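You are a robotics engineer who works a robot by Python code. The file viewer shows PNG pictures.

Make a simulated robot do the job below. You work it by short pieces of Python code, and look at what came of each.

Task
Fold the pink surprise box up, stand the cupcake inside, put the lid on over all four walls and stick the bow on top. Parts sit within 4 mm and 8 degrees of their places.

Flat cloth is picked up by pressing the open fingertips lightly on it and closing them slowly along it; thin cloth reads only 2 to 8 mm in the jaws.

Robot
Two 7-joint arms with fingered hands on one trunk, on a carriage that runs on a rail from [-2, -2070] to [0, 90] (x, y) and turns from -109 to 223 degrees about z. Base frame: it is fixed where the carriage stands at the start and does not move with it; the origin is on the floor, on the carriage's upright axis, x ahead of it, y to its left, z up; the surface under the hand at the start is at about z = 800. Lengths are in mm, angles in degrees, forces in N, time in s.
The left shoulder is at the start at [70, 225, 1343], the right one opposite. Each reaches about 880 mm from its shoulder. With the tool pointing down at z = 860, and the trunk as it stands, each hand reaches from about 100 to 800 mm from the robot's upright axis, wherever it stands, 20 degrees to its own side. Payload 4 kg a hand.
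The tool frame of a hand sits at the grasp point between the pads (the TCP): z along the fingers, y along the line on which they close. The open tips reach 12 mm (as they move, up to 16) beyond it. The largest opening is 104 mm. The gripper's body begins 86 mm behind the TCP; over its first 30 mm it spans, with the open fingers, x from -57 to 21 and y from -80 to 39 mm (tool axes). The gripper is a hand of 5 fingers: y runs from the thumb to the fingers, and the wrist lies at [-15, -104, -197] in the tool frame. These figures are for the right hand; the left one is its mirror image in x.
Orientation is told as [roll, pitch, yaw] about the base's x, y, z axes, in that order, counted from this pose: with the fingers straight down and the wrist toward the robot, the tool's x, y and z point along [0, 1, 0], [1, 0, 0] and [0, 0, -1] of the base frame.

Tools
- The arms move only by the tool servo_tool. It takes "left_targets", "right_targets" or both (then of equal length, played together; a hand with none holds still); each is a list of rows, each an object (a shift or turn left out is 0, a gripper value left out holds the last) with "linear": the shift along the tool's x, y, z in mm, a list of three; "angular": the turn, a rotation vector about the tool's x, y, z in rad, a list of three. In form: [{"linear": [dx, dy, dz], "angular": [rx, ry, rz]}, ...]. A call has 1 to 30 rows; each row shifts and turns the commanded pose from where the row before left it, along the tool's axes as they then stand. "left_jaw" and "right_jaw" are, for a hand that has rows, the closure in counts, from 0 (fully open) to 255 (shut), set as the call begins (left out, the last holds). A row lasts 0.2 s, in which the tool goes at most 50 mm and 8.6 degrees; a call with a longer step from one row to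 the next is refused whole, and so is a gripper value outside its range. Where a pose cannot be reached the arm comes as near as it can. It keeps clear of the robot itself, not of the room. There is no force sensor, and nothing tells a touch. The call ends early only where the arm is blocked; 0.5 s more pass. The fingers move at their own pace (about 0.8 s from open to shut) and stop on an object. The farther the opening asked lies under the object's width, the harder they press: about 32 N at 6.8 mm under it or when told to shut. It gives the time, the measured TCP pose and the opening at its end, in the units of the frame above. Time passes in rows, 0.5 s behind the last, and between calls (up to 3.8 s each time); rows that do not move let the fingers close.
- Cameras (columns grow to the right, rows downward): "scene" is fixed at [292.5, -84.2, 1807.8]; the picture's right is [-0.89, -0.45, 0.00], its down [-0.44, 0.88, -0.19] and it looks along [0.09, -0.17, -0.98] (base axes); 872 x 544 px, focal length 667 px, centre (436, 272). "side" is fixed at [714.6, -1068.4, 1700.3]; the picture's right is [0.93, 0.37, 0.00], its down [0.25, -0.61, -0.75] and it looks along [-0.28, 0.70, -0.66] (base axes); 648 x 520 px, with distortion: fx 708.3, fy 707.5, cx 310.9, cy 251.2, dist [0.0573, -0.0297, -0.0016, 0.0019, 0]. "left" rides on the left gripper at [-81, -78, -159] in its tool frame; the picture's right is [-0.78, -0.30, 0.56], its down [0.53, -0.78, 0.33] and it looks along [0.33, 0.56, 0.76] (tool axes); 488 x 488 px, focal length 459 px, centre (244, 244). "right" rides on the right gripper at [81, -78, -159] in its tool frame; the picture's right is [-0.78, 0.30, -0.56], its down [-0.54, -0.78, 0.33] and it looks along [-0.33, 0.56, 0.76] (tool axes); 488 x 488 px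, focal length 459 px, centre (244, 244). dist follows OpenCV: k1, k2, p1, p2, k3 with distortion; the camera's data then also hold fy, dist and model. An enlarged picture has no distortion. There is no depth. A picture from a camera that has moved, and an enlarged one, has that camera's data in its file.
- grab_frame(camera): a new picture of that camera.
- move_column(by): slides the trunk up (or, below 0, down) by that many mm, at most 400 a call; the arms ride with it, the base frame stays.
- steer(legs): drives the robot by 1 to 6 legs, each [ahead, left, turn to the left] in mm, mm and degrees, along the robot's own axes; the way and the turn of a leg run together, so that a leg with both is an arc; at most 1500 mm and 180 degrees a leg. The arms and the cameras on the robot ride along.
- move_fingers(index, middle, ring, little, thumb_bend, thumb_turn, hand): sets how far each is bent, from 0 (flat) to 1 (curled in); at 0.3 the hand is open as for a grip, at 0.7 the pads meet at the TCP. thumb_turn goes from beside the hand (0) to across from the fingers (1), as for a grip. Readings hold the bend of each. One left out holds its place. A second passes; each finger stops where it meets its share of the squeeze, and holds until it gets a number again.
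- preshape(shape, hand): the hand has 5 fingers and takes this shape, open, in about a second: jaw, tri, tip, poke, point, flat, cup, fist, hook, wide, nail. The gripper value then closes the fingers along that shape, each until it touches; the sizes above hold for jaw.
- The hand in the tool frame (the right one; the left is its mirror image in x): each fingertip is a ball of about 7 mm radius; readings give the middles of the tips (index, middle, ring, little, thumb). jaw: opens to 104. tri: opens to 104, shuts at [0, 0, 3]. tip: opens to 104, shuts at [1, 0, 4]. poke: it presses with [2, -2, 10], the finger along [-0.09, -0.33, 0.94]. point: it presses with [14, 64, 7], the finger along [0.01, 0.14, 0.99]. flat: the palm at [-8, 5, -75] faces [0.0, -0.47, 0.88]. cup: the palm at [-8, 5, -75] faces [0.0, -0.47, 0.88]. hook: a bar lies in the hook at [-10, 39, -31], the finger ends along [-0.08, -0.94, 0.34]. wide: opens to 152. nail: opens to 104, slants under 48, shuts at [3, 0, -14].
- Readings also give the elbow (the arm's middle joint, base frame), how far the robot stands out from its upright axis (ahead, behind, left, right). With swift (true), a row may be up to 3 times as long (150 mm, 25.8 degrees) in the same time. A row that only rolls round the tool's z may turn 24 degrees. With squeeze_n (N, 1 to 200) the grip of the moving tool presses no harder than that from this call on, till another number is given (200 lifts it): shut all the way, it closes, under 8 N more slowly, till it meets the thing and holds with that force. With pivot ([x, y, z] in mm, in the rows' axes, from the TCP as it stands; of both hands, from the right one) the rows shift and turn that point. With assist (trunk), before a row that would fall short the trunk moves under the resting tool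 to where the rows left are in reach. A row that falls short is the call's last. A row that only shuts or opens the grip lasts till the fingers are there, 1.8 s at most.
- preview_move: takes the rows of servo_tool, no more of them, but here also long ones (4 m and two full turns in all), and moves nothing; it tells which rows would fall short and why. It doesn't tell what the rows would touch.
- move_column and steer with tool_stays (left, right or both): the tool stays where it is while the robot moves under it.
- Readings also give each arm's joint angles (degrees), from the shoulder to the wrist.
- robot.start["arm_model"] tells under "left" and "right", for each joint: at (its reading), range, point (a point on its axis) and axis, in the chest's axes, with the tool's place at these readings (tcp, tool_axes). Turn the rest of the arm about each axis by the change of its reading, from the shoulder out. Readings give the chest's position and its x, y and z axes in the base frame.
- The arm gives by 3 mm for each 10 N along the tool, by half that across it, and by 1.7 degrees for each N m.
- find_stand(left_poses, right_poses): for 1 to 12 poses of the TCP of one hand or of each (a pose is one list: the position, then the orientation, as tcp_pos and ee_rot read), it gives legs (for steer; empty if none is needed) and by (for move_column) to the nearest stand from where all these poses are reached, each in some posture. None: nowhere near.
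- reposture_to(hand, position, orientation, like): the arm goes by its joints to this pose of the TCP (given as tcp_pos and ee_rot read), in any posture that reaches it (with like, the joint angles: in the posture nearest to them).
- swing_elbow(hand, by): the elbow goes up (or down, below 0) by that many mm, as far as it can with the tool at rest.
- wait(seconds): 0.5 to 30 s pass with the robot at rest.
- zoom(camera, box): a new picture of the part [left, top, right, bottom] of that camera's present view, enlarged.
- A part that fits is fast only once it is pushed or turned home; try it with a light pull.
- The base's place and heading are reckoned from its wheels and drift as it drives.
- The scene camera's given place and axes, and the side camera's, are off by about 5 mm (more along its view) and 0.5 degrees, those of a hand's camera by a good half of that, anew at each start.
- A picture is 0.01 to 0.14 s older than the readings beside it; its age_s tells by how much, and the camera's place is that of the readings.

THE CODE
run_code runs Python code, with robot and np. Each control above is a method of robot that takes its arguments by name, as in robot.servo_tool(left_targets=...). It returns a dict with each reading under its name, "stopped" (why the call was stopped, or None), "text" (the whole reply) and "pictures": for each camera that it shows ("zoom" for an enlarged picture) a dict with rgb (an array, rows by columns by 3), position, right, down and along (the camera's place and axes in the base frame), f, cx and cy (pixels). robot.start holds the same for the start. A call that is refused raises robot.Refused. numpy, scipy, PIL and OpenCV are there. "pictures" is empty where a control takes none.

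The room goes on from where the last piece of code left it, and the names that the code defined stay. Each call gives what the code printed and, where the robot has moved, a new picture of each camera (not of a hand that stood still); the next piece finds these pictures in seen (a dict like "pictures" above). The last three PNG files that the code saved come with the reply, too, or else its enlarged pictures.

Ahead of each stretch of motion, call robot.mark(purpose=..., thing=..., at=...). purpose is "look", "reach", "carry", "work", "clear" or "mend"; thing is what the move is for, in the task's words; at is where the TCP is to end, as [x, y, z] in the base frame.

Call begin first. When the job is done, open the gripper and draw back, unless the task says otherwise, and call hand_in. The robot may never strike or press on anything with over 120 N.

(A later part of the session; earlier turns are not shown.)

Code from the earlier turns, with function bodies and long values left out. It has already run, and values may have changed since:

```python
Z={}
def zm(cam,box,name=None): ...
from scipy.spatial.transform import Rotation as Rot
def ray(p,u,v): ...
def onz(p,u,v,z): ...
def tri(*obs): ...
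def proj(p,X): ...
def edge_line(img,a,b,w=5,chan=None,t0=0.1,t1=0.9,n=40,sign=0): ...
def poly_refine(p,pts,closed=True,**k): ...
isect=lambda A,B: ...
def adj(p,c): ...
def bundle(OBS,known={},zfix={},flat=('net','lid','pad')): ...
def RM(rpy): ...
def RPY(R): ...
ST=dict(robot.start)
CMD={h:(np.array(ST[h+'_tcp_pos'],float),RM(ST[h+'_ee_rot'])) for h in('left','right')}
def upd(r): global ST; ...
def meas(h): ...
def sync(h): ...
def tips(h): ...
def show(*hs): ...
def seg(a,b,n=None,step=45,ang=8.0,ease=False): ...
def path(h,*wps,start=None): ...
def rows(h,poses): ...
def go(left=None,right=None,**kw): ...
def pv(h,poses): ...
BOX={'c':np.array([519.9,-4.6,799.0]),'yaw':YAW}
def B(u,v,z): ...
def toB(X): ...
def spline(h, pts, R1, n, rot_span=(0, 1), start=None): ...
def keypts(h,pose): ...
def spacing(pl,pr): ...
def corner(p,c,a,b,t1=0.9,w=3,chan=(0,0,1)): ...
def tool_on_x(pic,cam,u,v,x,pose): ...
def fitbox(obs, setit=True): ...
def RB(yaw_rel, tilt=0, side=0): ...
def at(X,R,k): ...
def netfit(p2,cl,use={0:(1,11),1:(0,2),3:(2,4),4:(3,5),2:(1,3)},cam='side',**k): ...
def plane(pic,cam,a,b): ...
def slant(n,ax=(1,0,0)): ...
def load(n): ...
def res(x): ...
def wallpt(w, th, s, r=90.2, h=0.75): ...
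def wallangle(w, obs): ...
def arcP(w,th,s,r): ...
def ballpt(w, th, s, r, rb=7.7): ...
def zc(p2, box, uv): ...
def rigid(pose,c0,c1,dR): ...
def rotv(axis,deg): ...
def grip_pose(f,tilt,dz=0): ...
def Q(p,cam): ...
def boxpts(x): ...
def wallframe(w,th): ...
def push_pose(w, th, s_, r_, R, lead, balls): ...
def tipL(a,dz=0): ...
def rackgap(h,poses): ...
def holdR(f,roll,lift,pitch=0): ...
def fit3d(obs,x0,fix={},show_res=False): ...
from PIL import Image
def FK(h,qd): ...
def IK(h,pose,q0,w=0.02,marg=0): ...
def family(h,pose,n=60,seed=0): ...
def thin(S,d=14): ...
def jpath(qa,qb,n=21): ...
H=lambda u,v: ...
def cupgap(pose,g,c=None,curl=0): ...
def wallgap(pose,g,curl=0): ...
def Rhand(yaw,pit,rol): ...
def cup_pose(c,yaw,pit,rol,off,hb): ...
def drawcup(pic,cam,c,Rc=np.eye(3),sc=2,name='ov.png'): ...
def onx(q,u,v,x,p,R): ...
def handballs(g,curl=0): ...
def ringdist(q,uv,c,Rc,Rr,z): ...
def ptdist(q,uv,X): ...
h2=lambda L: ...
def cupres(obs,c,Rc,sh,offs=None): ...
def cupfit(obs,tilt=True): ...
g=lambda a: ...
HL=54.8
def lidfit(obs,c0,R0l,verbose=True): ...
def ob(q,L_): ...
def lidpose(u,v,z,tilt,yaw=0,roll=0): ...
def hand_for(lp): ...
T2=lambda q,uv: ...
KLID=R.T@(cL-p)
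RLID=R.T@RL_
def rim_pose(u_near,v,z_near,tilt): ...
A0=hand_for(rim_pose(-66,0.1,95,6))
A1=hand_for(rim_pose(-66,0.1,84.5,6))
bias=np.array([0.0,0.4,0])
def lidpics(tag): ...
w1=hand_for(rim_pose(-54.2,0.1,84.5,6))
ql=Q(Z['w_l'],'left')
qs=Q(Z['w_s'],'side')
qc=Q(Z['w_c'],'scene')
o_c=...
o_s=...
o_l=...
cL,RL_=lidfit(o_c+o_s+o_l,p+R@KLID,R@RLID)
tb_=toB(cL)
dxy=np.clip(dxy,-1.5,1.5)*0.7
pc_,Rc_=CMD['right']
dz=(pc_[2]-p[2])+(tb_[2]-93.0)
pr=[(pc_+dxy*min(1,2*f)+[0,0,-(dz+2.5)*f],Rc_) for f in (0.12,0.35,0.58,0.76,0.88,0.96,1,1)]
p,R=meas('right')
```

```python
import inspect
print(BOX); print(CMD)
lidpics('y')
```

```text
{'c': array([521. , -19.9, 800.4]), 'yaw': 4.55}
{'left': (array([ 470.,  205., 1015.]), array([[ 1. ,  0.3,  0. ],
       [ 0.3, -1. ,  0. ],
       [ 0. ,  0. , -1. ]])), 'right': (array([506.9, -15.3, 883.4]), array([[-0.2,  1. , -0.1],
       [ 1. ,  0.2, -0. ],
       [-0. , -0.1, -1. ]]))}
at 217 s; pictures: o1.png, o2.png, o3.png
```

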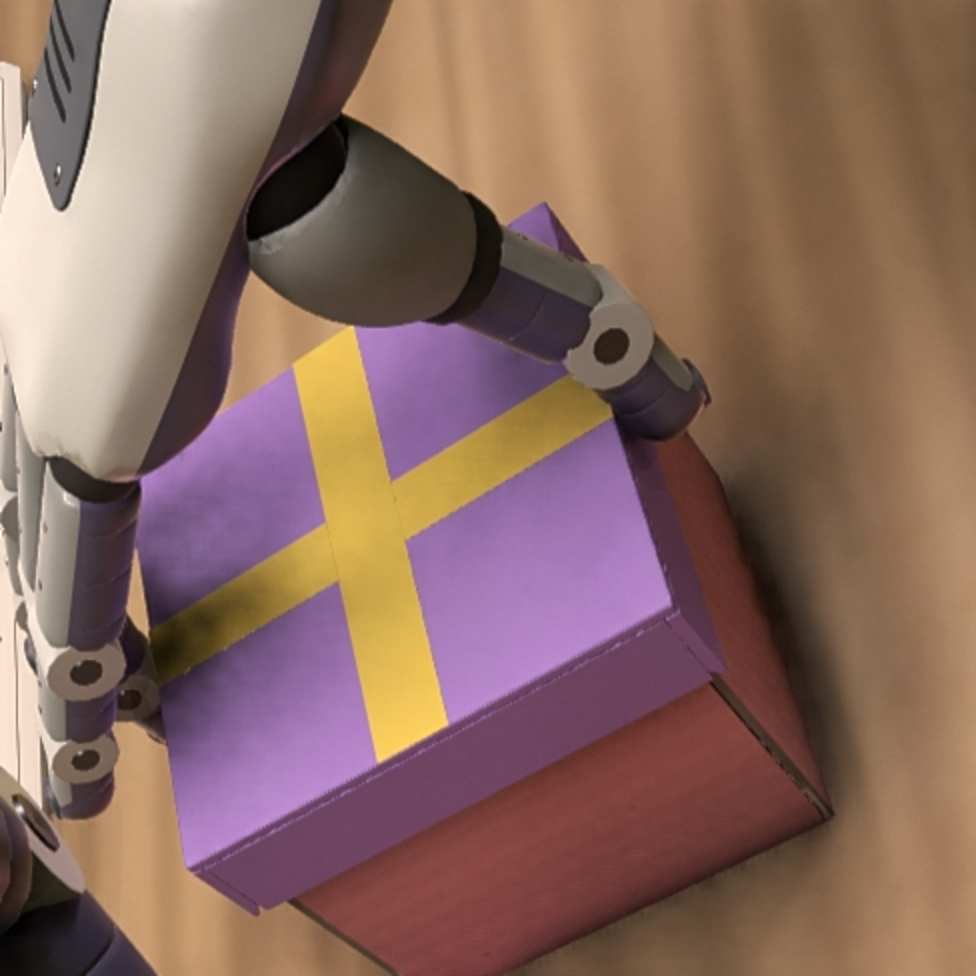

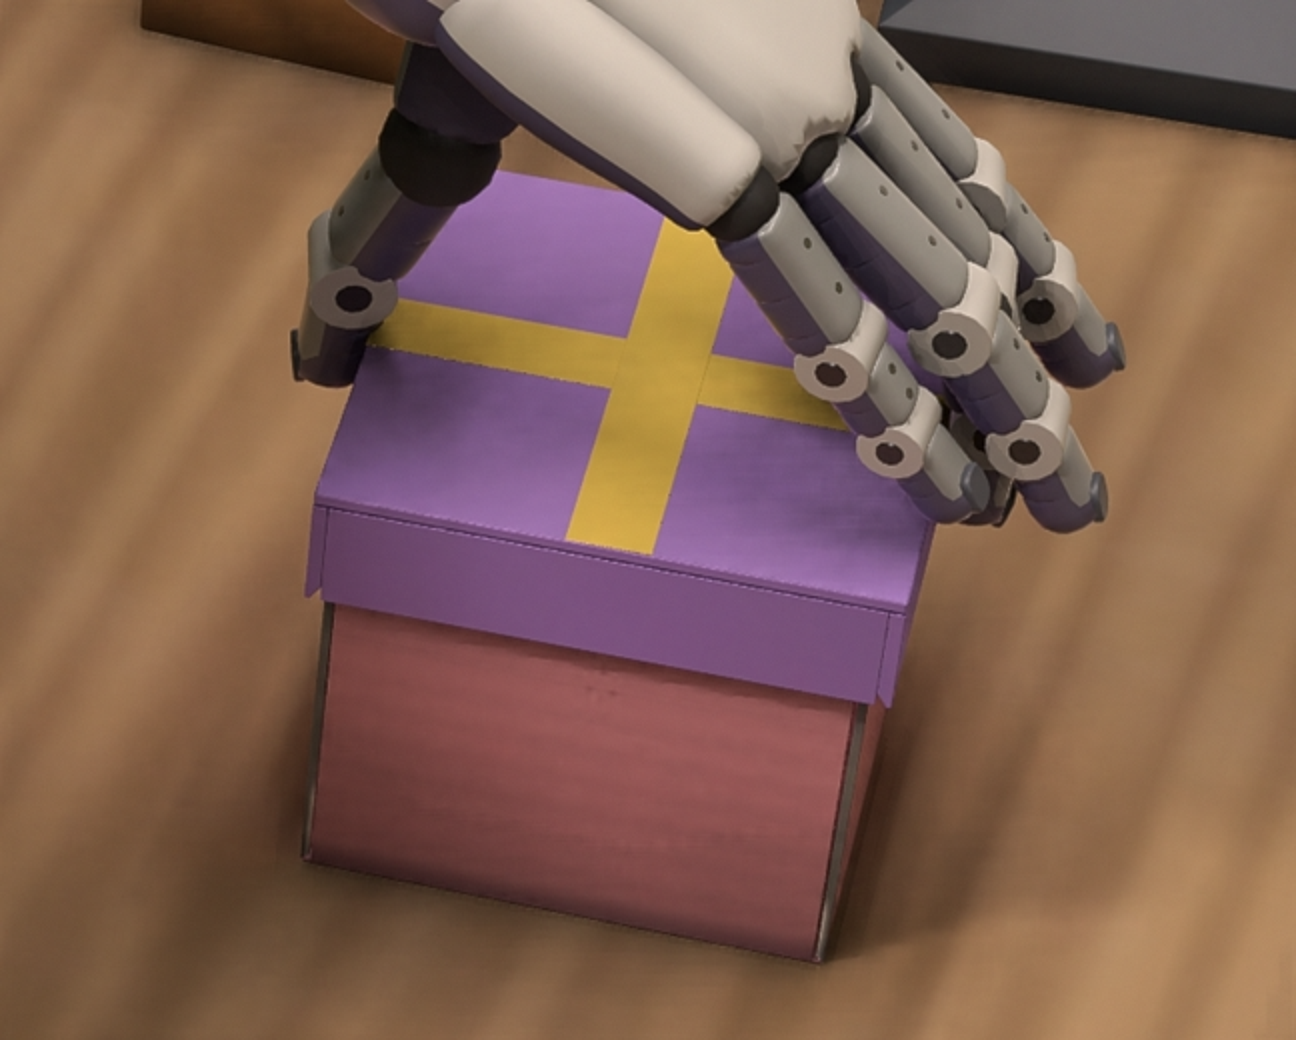

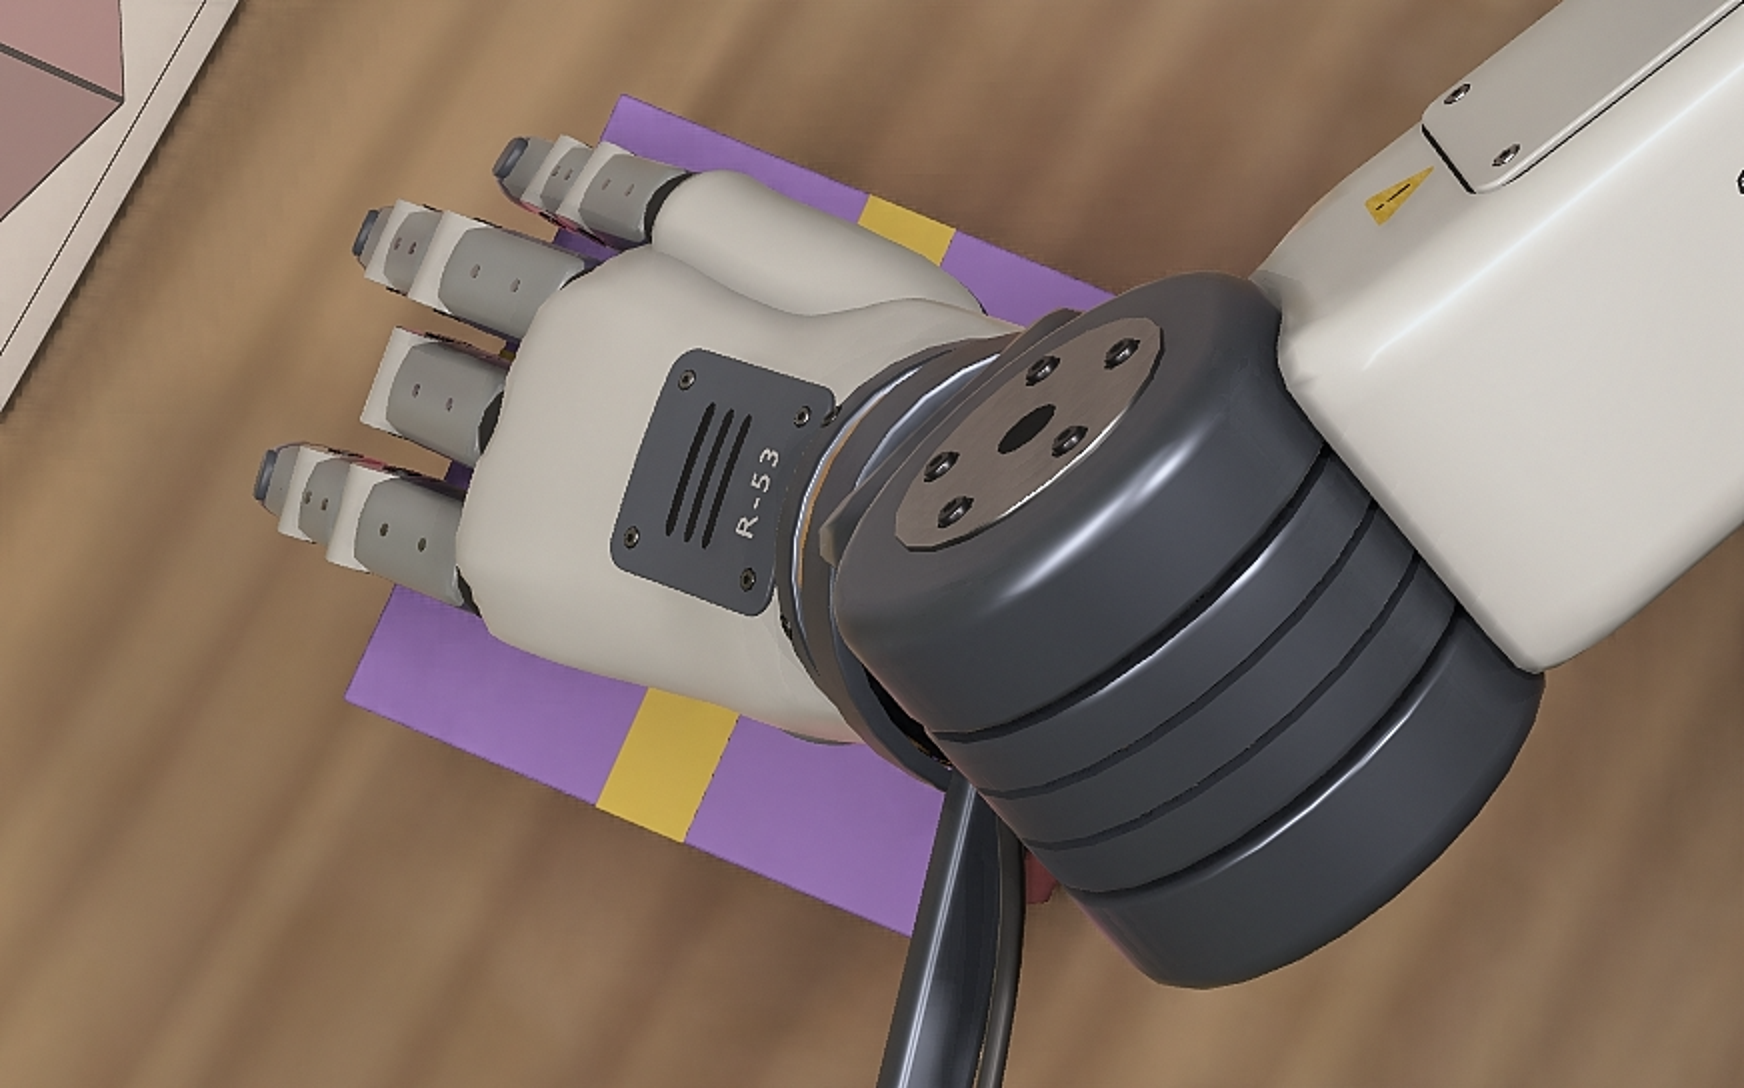

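```python
ql=Q(Z['y_l'],'left');qs=Q(Z['y_s'],'side');qc=Q(Z['y_c'],'scene')
obs=ob(qc,[((HL,-HL,0),(623,94)),((HL,HL,0),(346,697))])+ob(ql,[((-HL,HL,0),(674,607)),((HL,HL,0),(187,869)),((-HL,-HL,0),(544,202))])+ob(qs,[((-HL,-HL,0),(316,493)),((HL,-HL,0),(905,604))])
c,Rl=lidfit(obs,B(0,0,93),Rot.from_euler('z',4.55,degrees=True).as_matrix())
print(toB(c))
print({k:v for k,v in ST.items() if k.startswith('right')})
```

```text
lid [521.7 -19.6 893.5] [-0.3  0.   4.6] res [0.2 0.3 0.1 0.9 0.7 0.6 0.4]
[ 0.8  0.2 93.1]
{'right_tcp_pos': [507.4, -16.2, 883.8], 'right_ee_rot': [-0.2, 3.2, 10.2], 'right_finger_gap': 124.3, 'right_shape': 'fingers', 'right_bend': [0.06, 0.21, 0.07, 0.15, 0.09, 1.0], 'right_fingertips': [[11.4, 90.6, -18.2], [-11.1, 75.2, 0.5], [-30.7, 89.2, -14.9], [-48.5, 66.7, -26.0], [-0.6, -46.7, 2.2]], 'right_joint angles': [38.1, 21.6, -70.1, 96.9, 14.0, -73.2, 59.5], 'right_elbow': [273.2, -333.6, 1092.5], "right joints allow a turn about the tool's z of": [80.0, -200.0]}
at 217 s; pictures: none, as the robot has not moved
```

```python
p0,R0=CMD['right'];PSEAT=p0.copy()
robot.mark(purpose='work',thing='lid',at=(p0+[0,0,-3.5]).tolist())
r=go(right=[(p0+[0,0,-1.8],R0),(p0+[0,0,-3.5],R0)])
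print(ST['right_fingertips'],ST['right_bend'])
lidpics('p')
```

```text
right t 217.8 pos [508.  -14.7 882.1] rot [-0.3, 3.2, 10.2] err [1.1 0.6 2.2] gap 124.1 stop None
[[11.4, 90.6, -18.2], [-11.1, 75.2, 0.5], [-30.7, 89.2, -14.9], [-48.5, 66.7, -26.0], [-0.6, -46.7, 2.2]] [0.06, 0.21, 0.07, 0.15, 0.08, 1.0]
at 218 s; pictures: scene, side, o1.png, o2.png, o3.png
```

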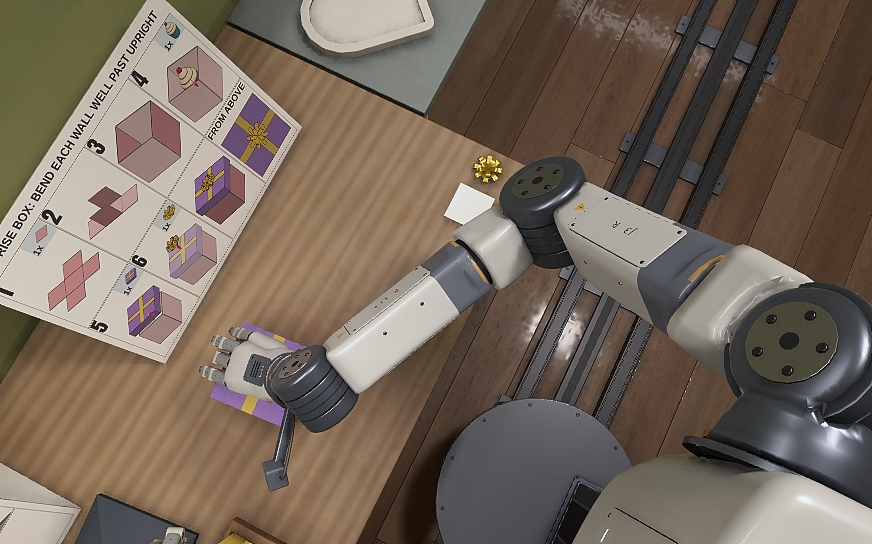

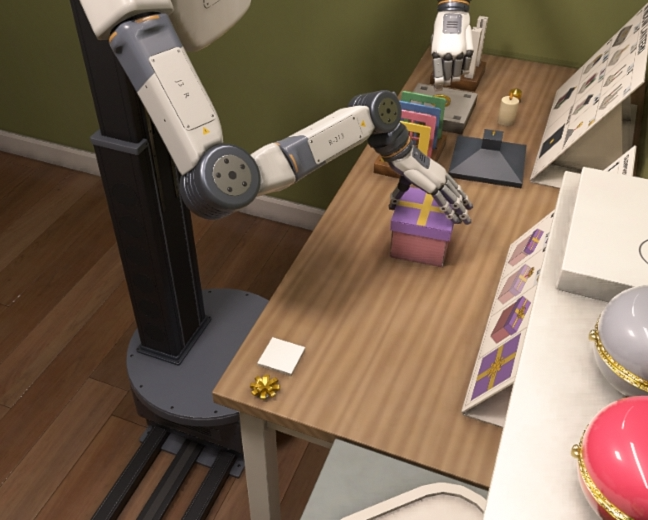

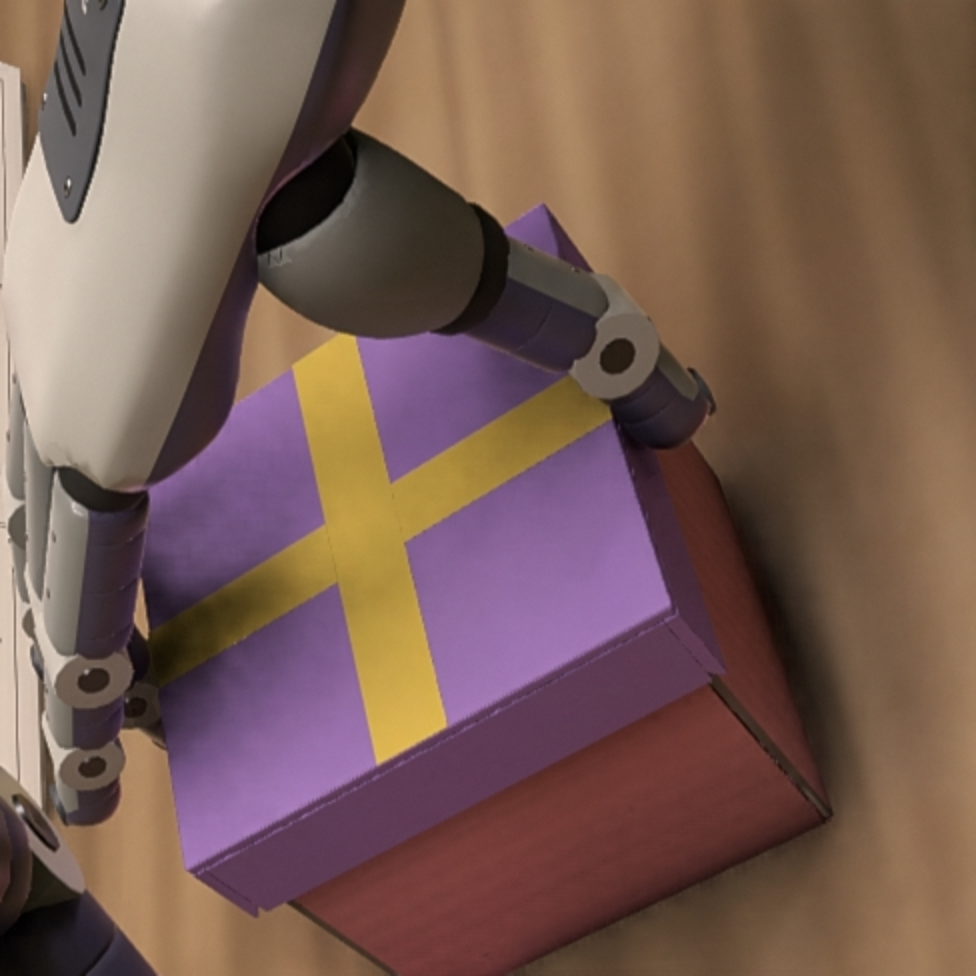

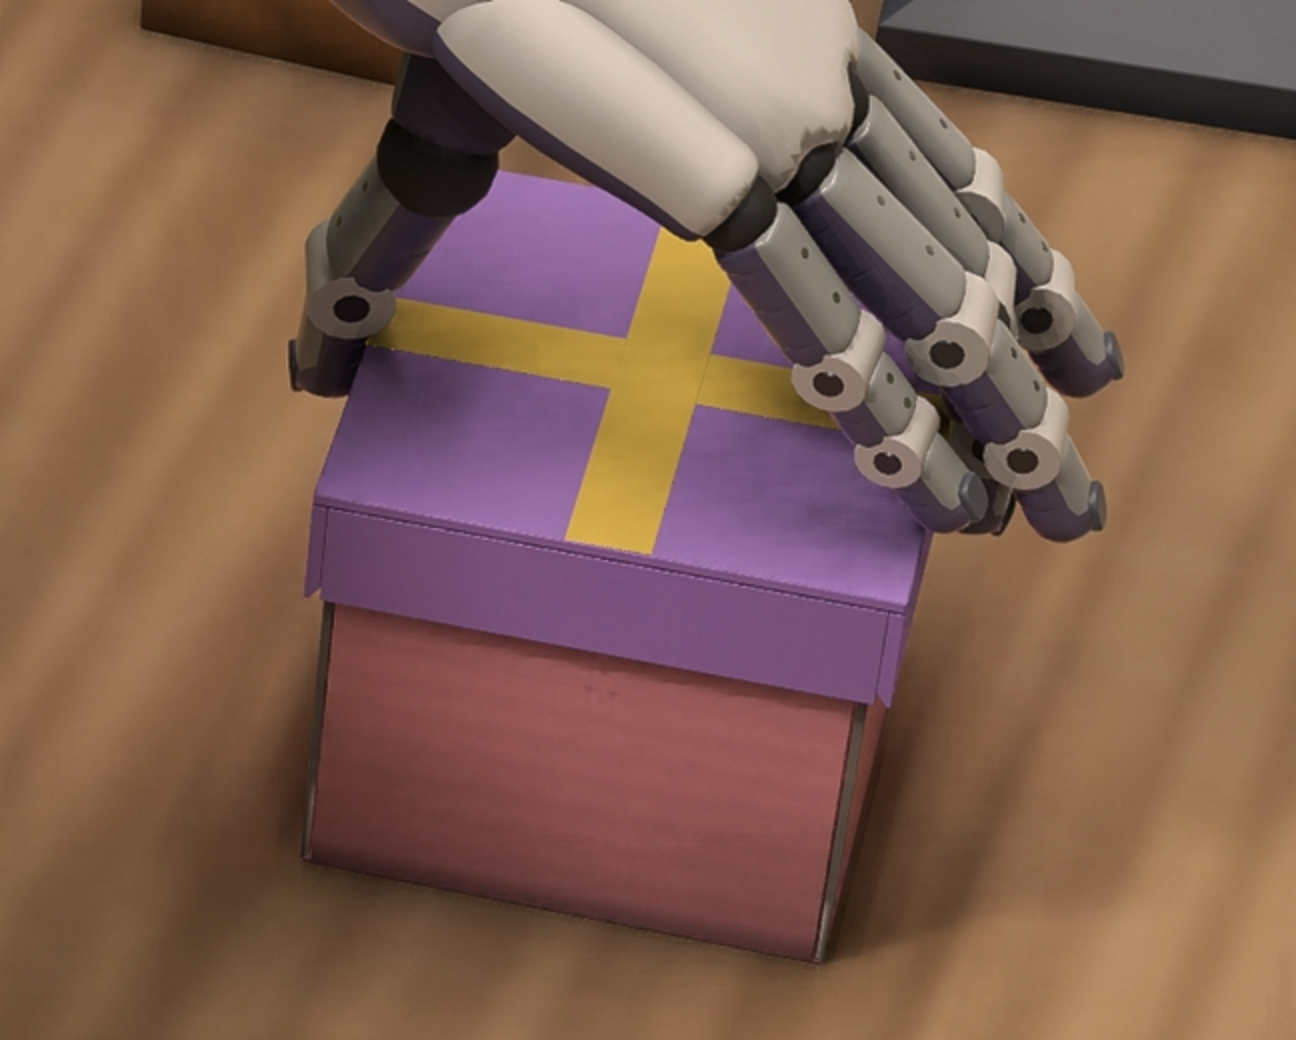

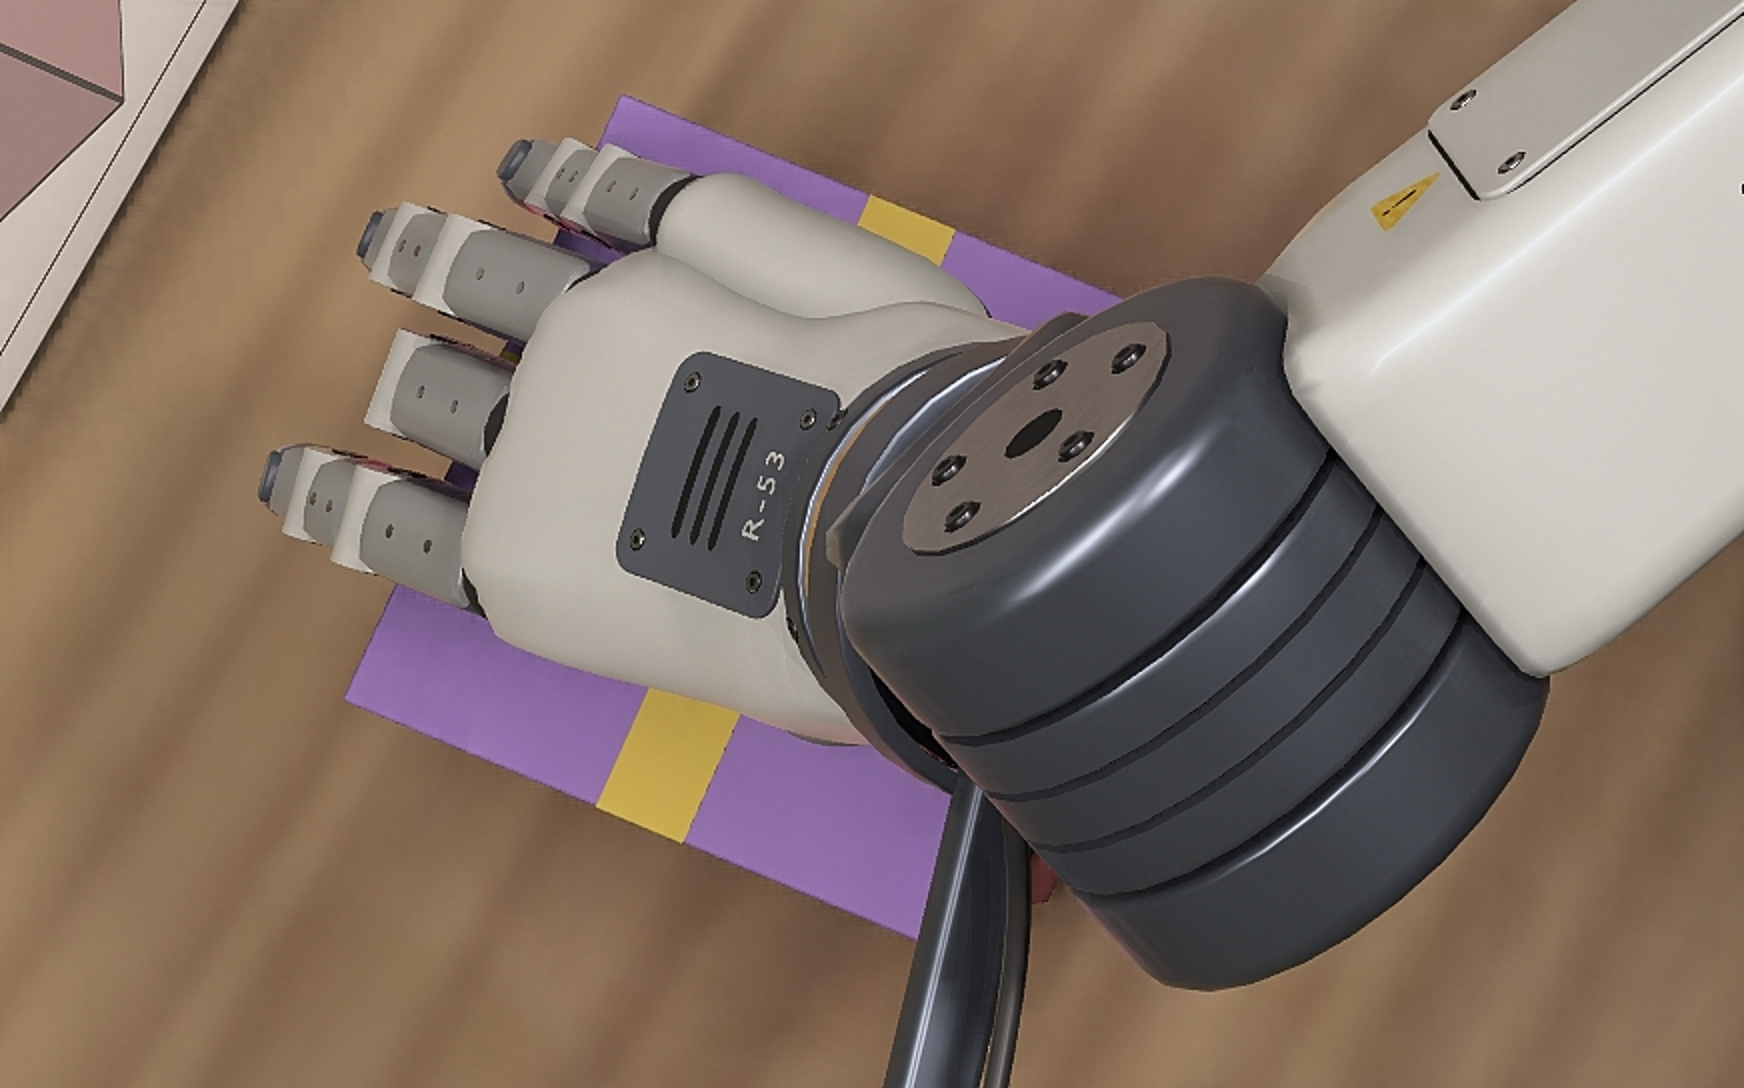

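```python
p0,R0=CMD['right']
robot.mark(purpose='work',thing='lid',at=(p0+[0,0,5.5]).tolist())
r=go(right=[(p0+[0,0,2.8],R0),(p0+[0,0,5.5],R0)])
print(ST['right_fingertips'],ST['right_bend'])
lidpics('q')
```

```text
right t 218.6 pos [507.8 -15.6 883.6] rot [-0.3, 3.3, 10.2] err [ 0.9 -0.3 -1.8] gap 124.1 stop None
[[11.4, 90.6, -18.2], [-11.1, 75.2, 0.5], [-30.7, 89.2, -14.9], [-48.5, 66.7, -26.0], [-0.6, -46.7, 2.2]] [0.06, 0.21, 0.07, 0.15, 0.08, 1.0]
at 219 s; pictures: scene, side, o1.png, o2.png, o3.png
```

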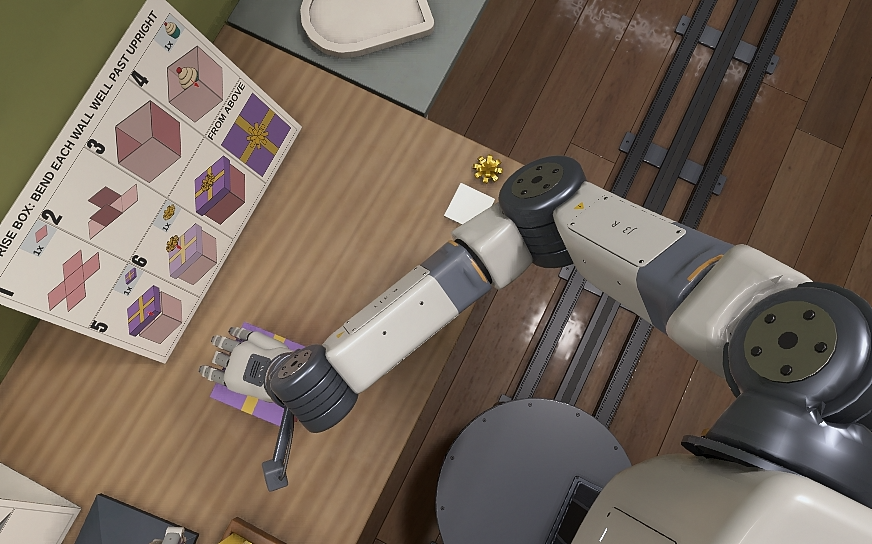

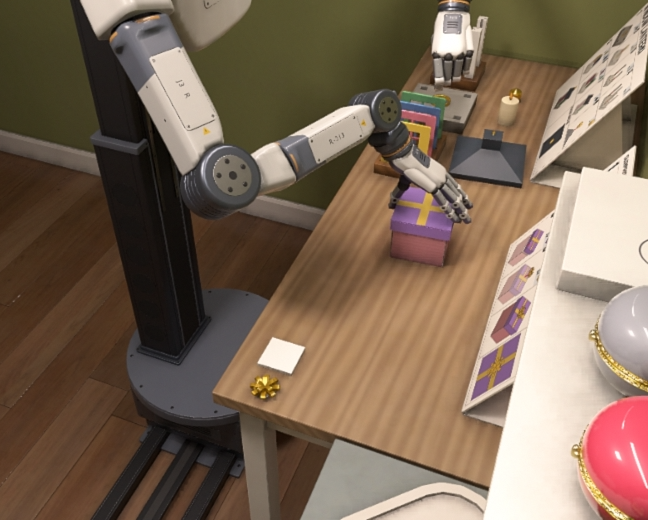

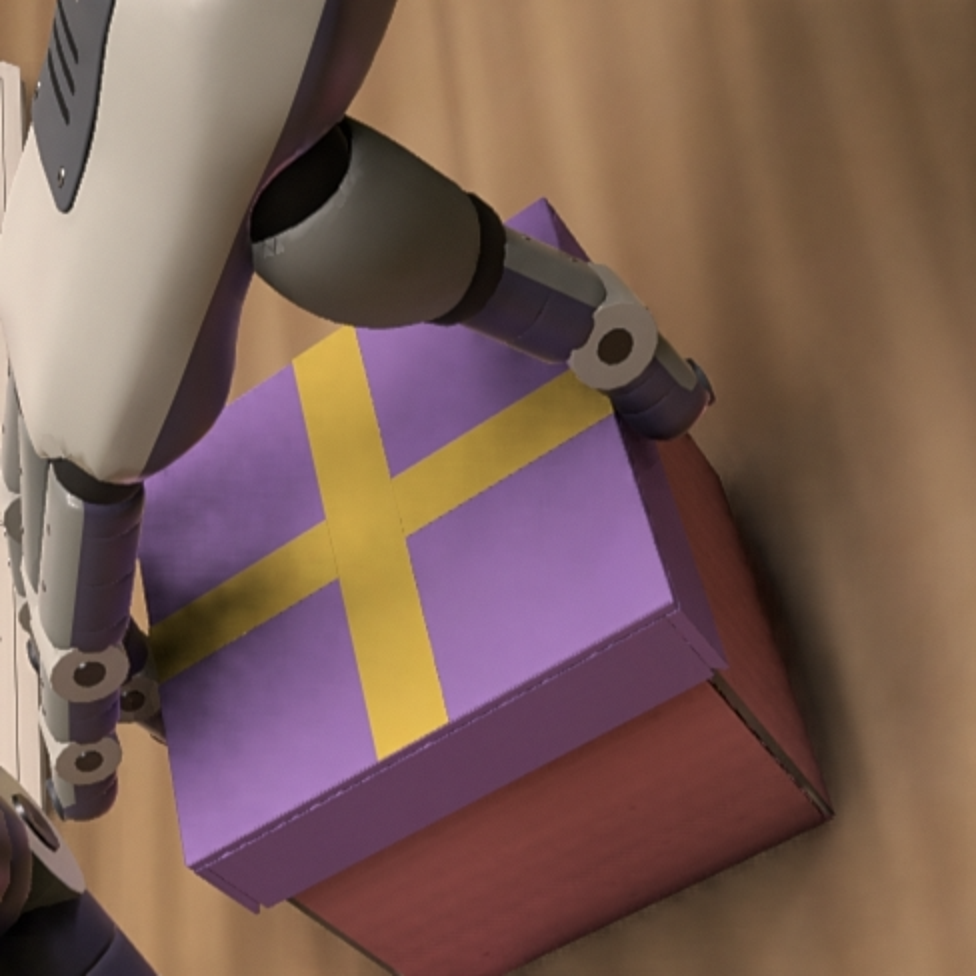

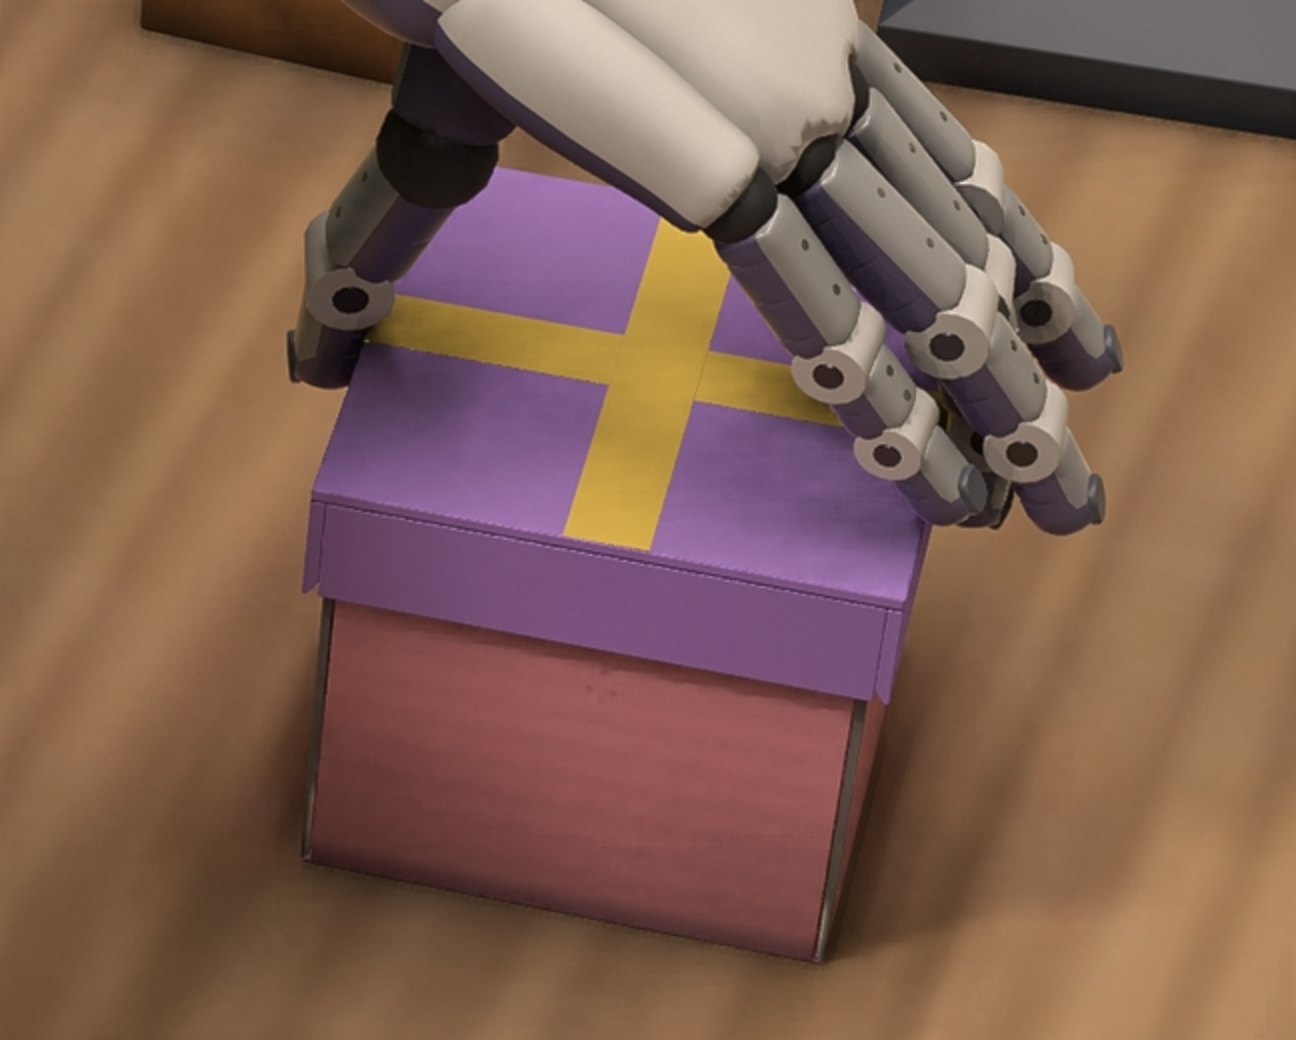

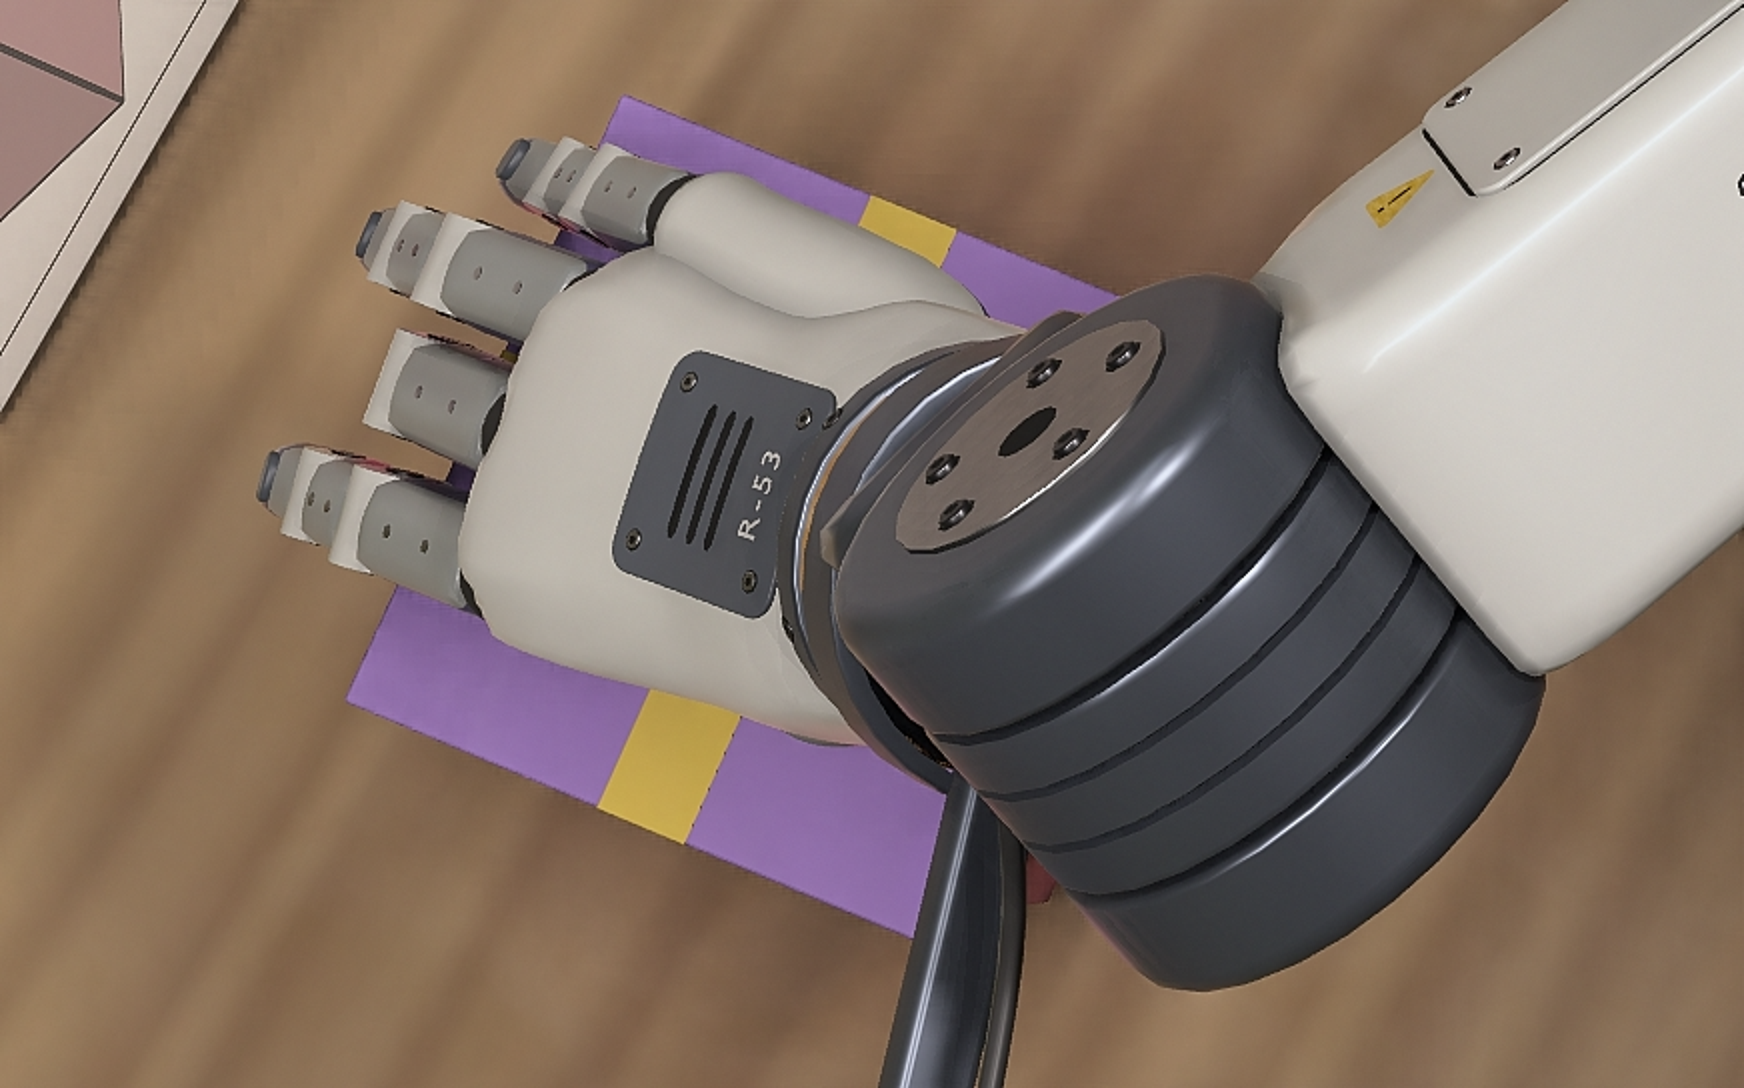

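```python
p0,R0=CMD['right']
pt=p0.copy();pt[2]=876.0
robot.mark(purpose='work',thing='lid',at=pt.tolist())
zs=[p0[2],883.5,881,878.5,876.0,876.0]
r=go(right=[(np.r_[p0[:2],z],R0) for z in zs],squeeze_n=22)
print(ST['right_fingertips'],ST['right_bend'])
lidpics('r')
```

```text
right t 219.8 pos [506.3 -14.8 877.9] rot [-0.3, 2.8, 10.1] err [-0.6  0.5  1.9] gap 124.5 stop None
[[11.4, 90.6, -18.2], [-11.8, 75.1, 0.9], [-30.7, 89.2, -14.9], [-50.1, 68.8, -27.8], [0.0, -48.2, 1.7]] [0.06, 0.2, 0.07, 0.12, 0.08, 1.0]
at 220 s; pictures: scene, right, side, o1.png, o2.png, o3.png
```

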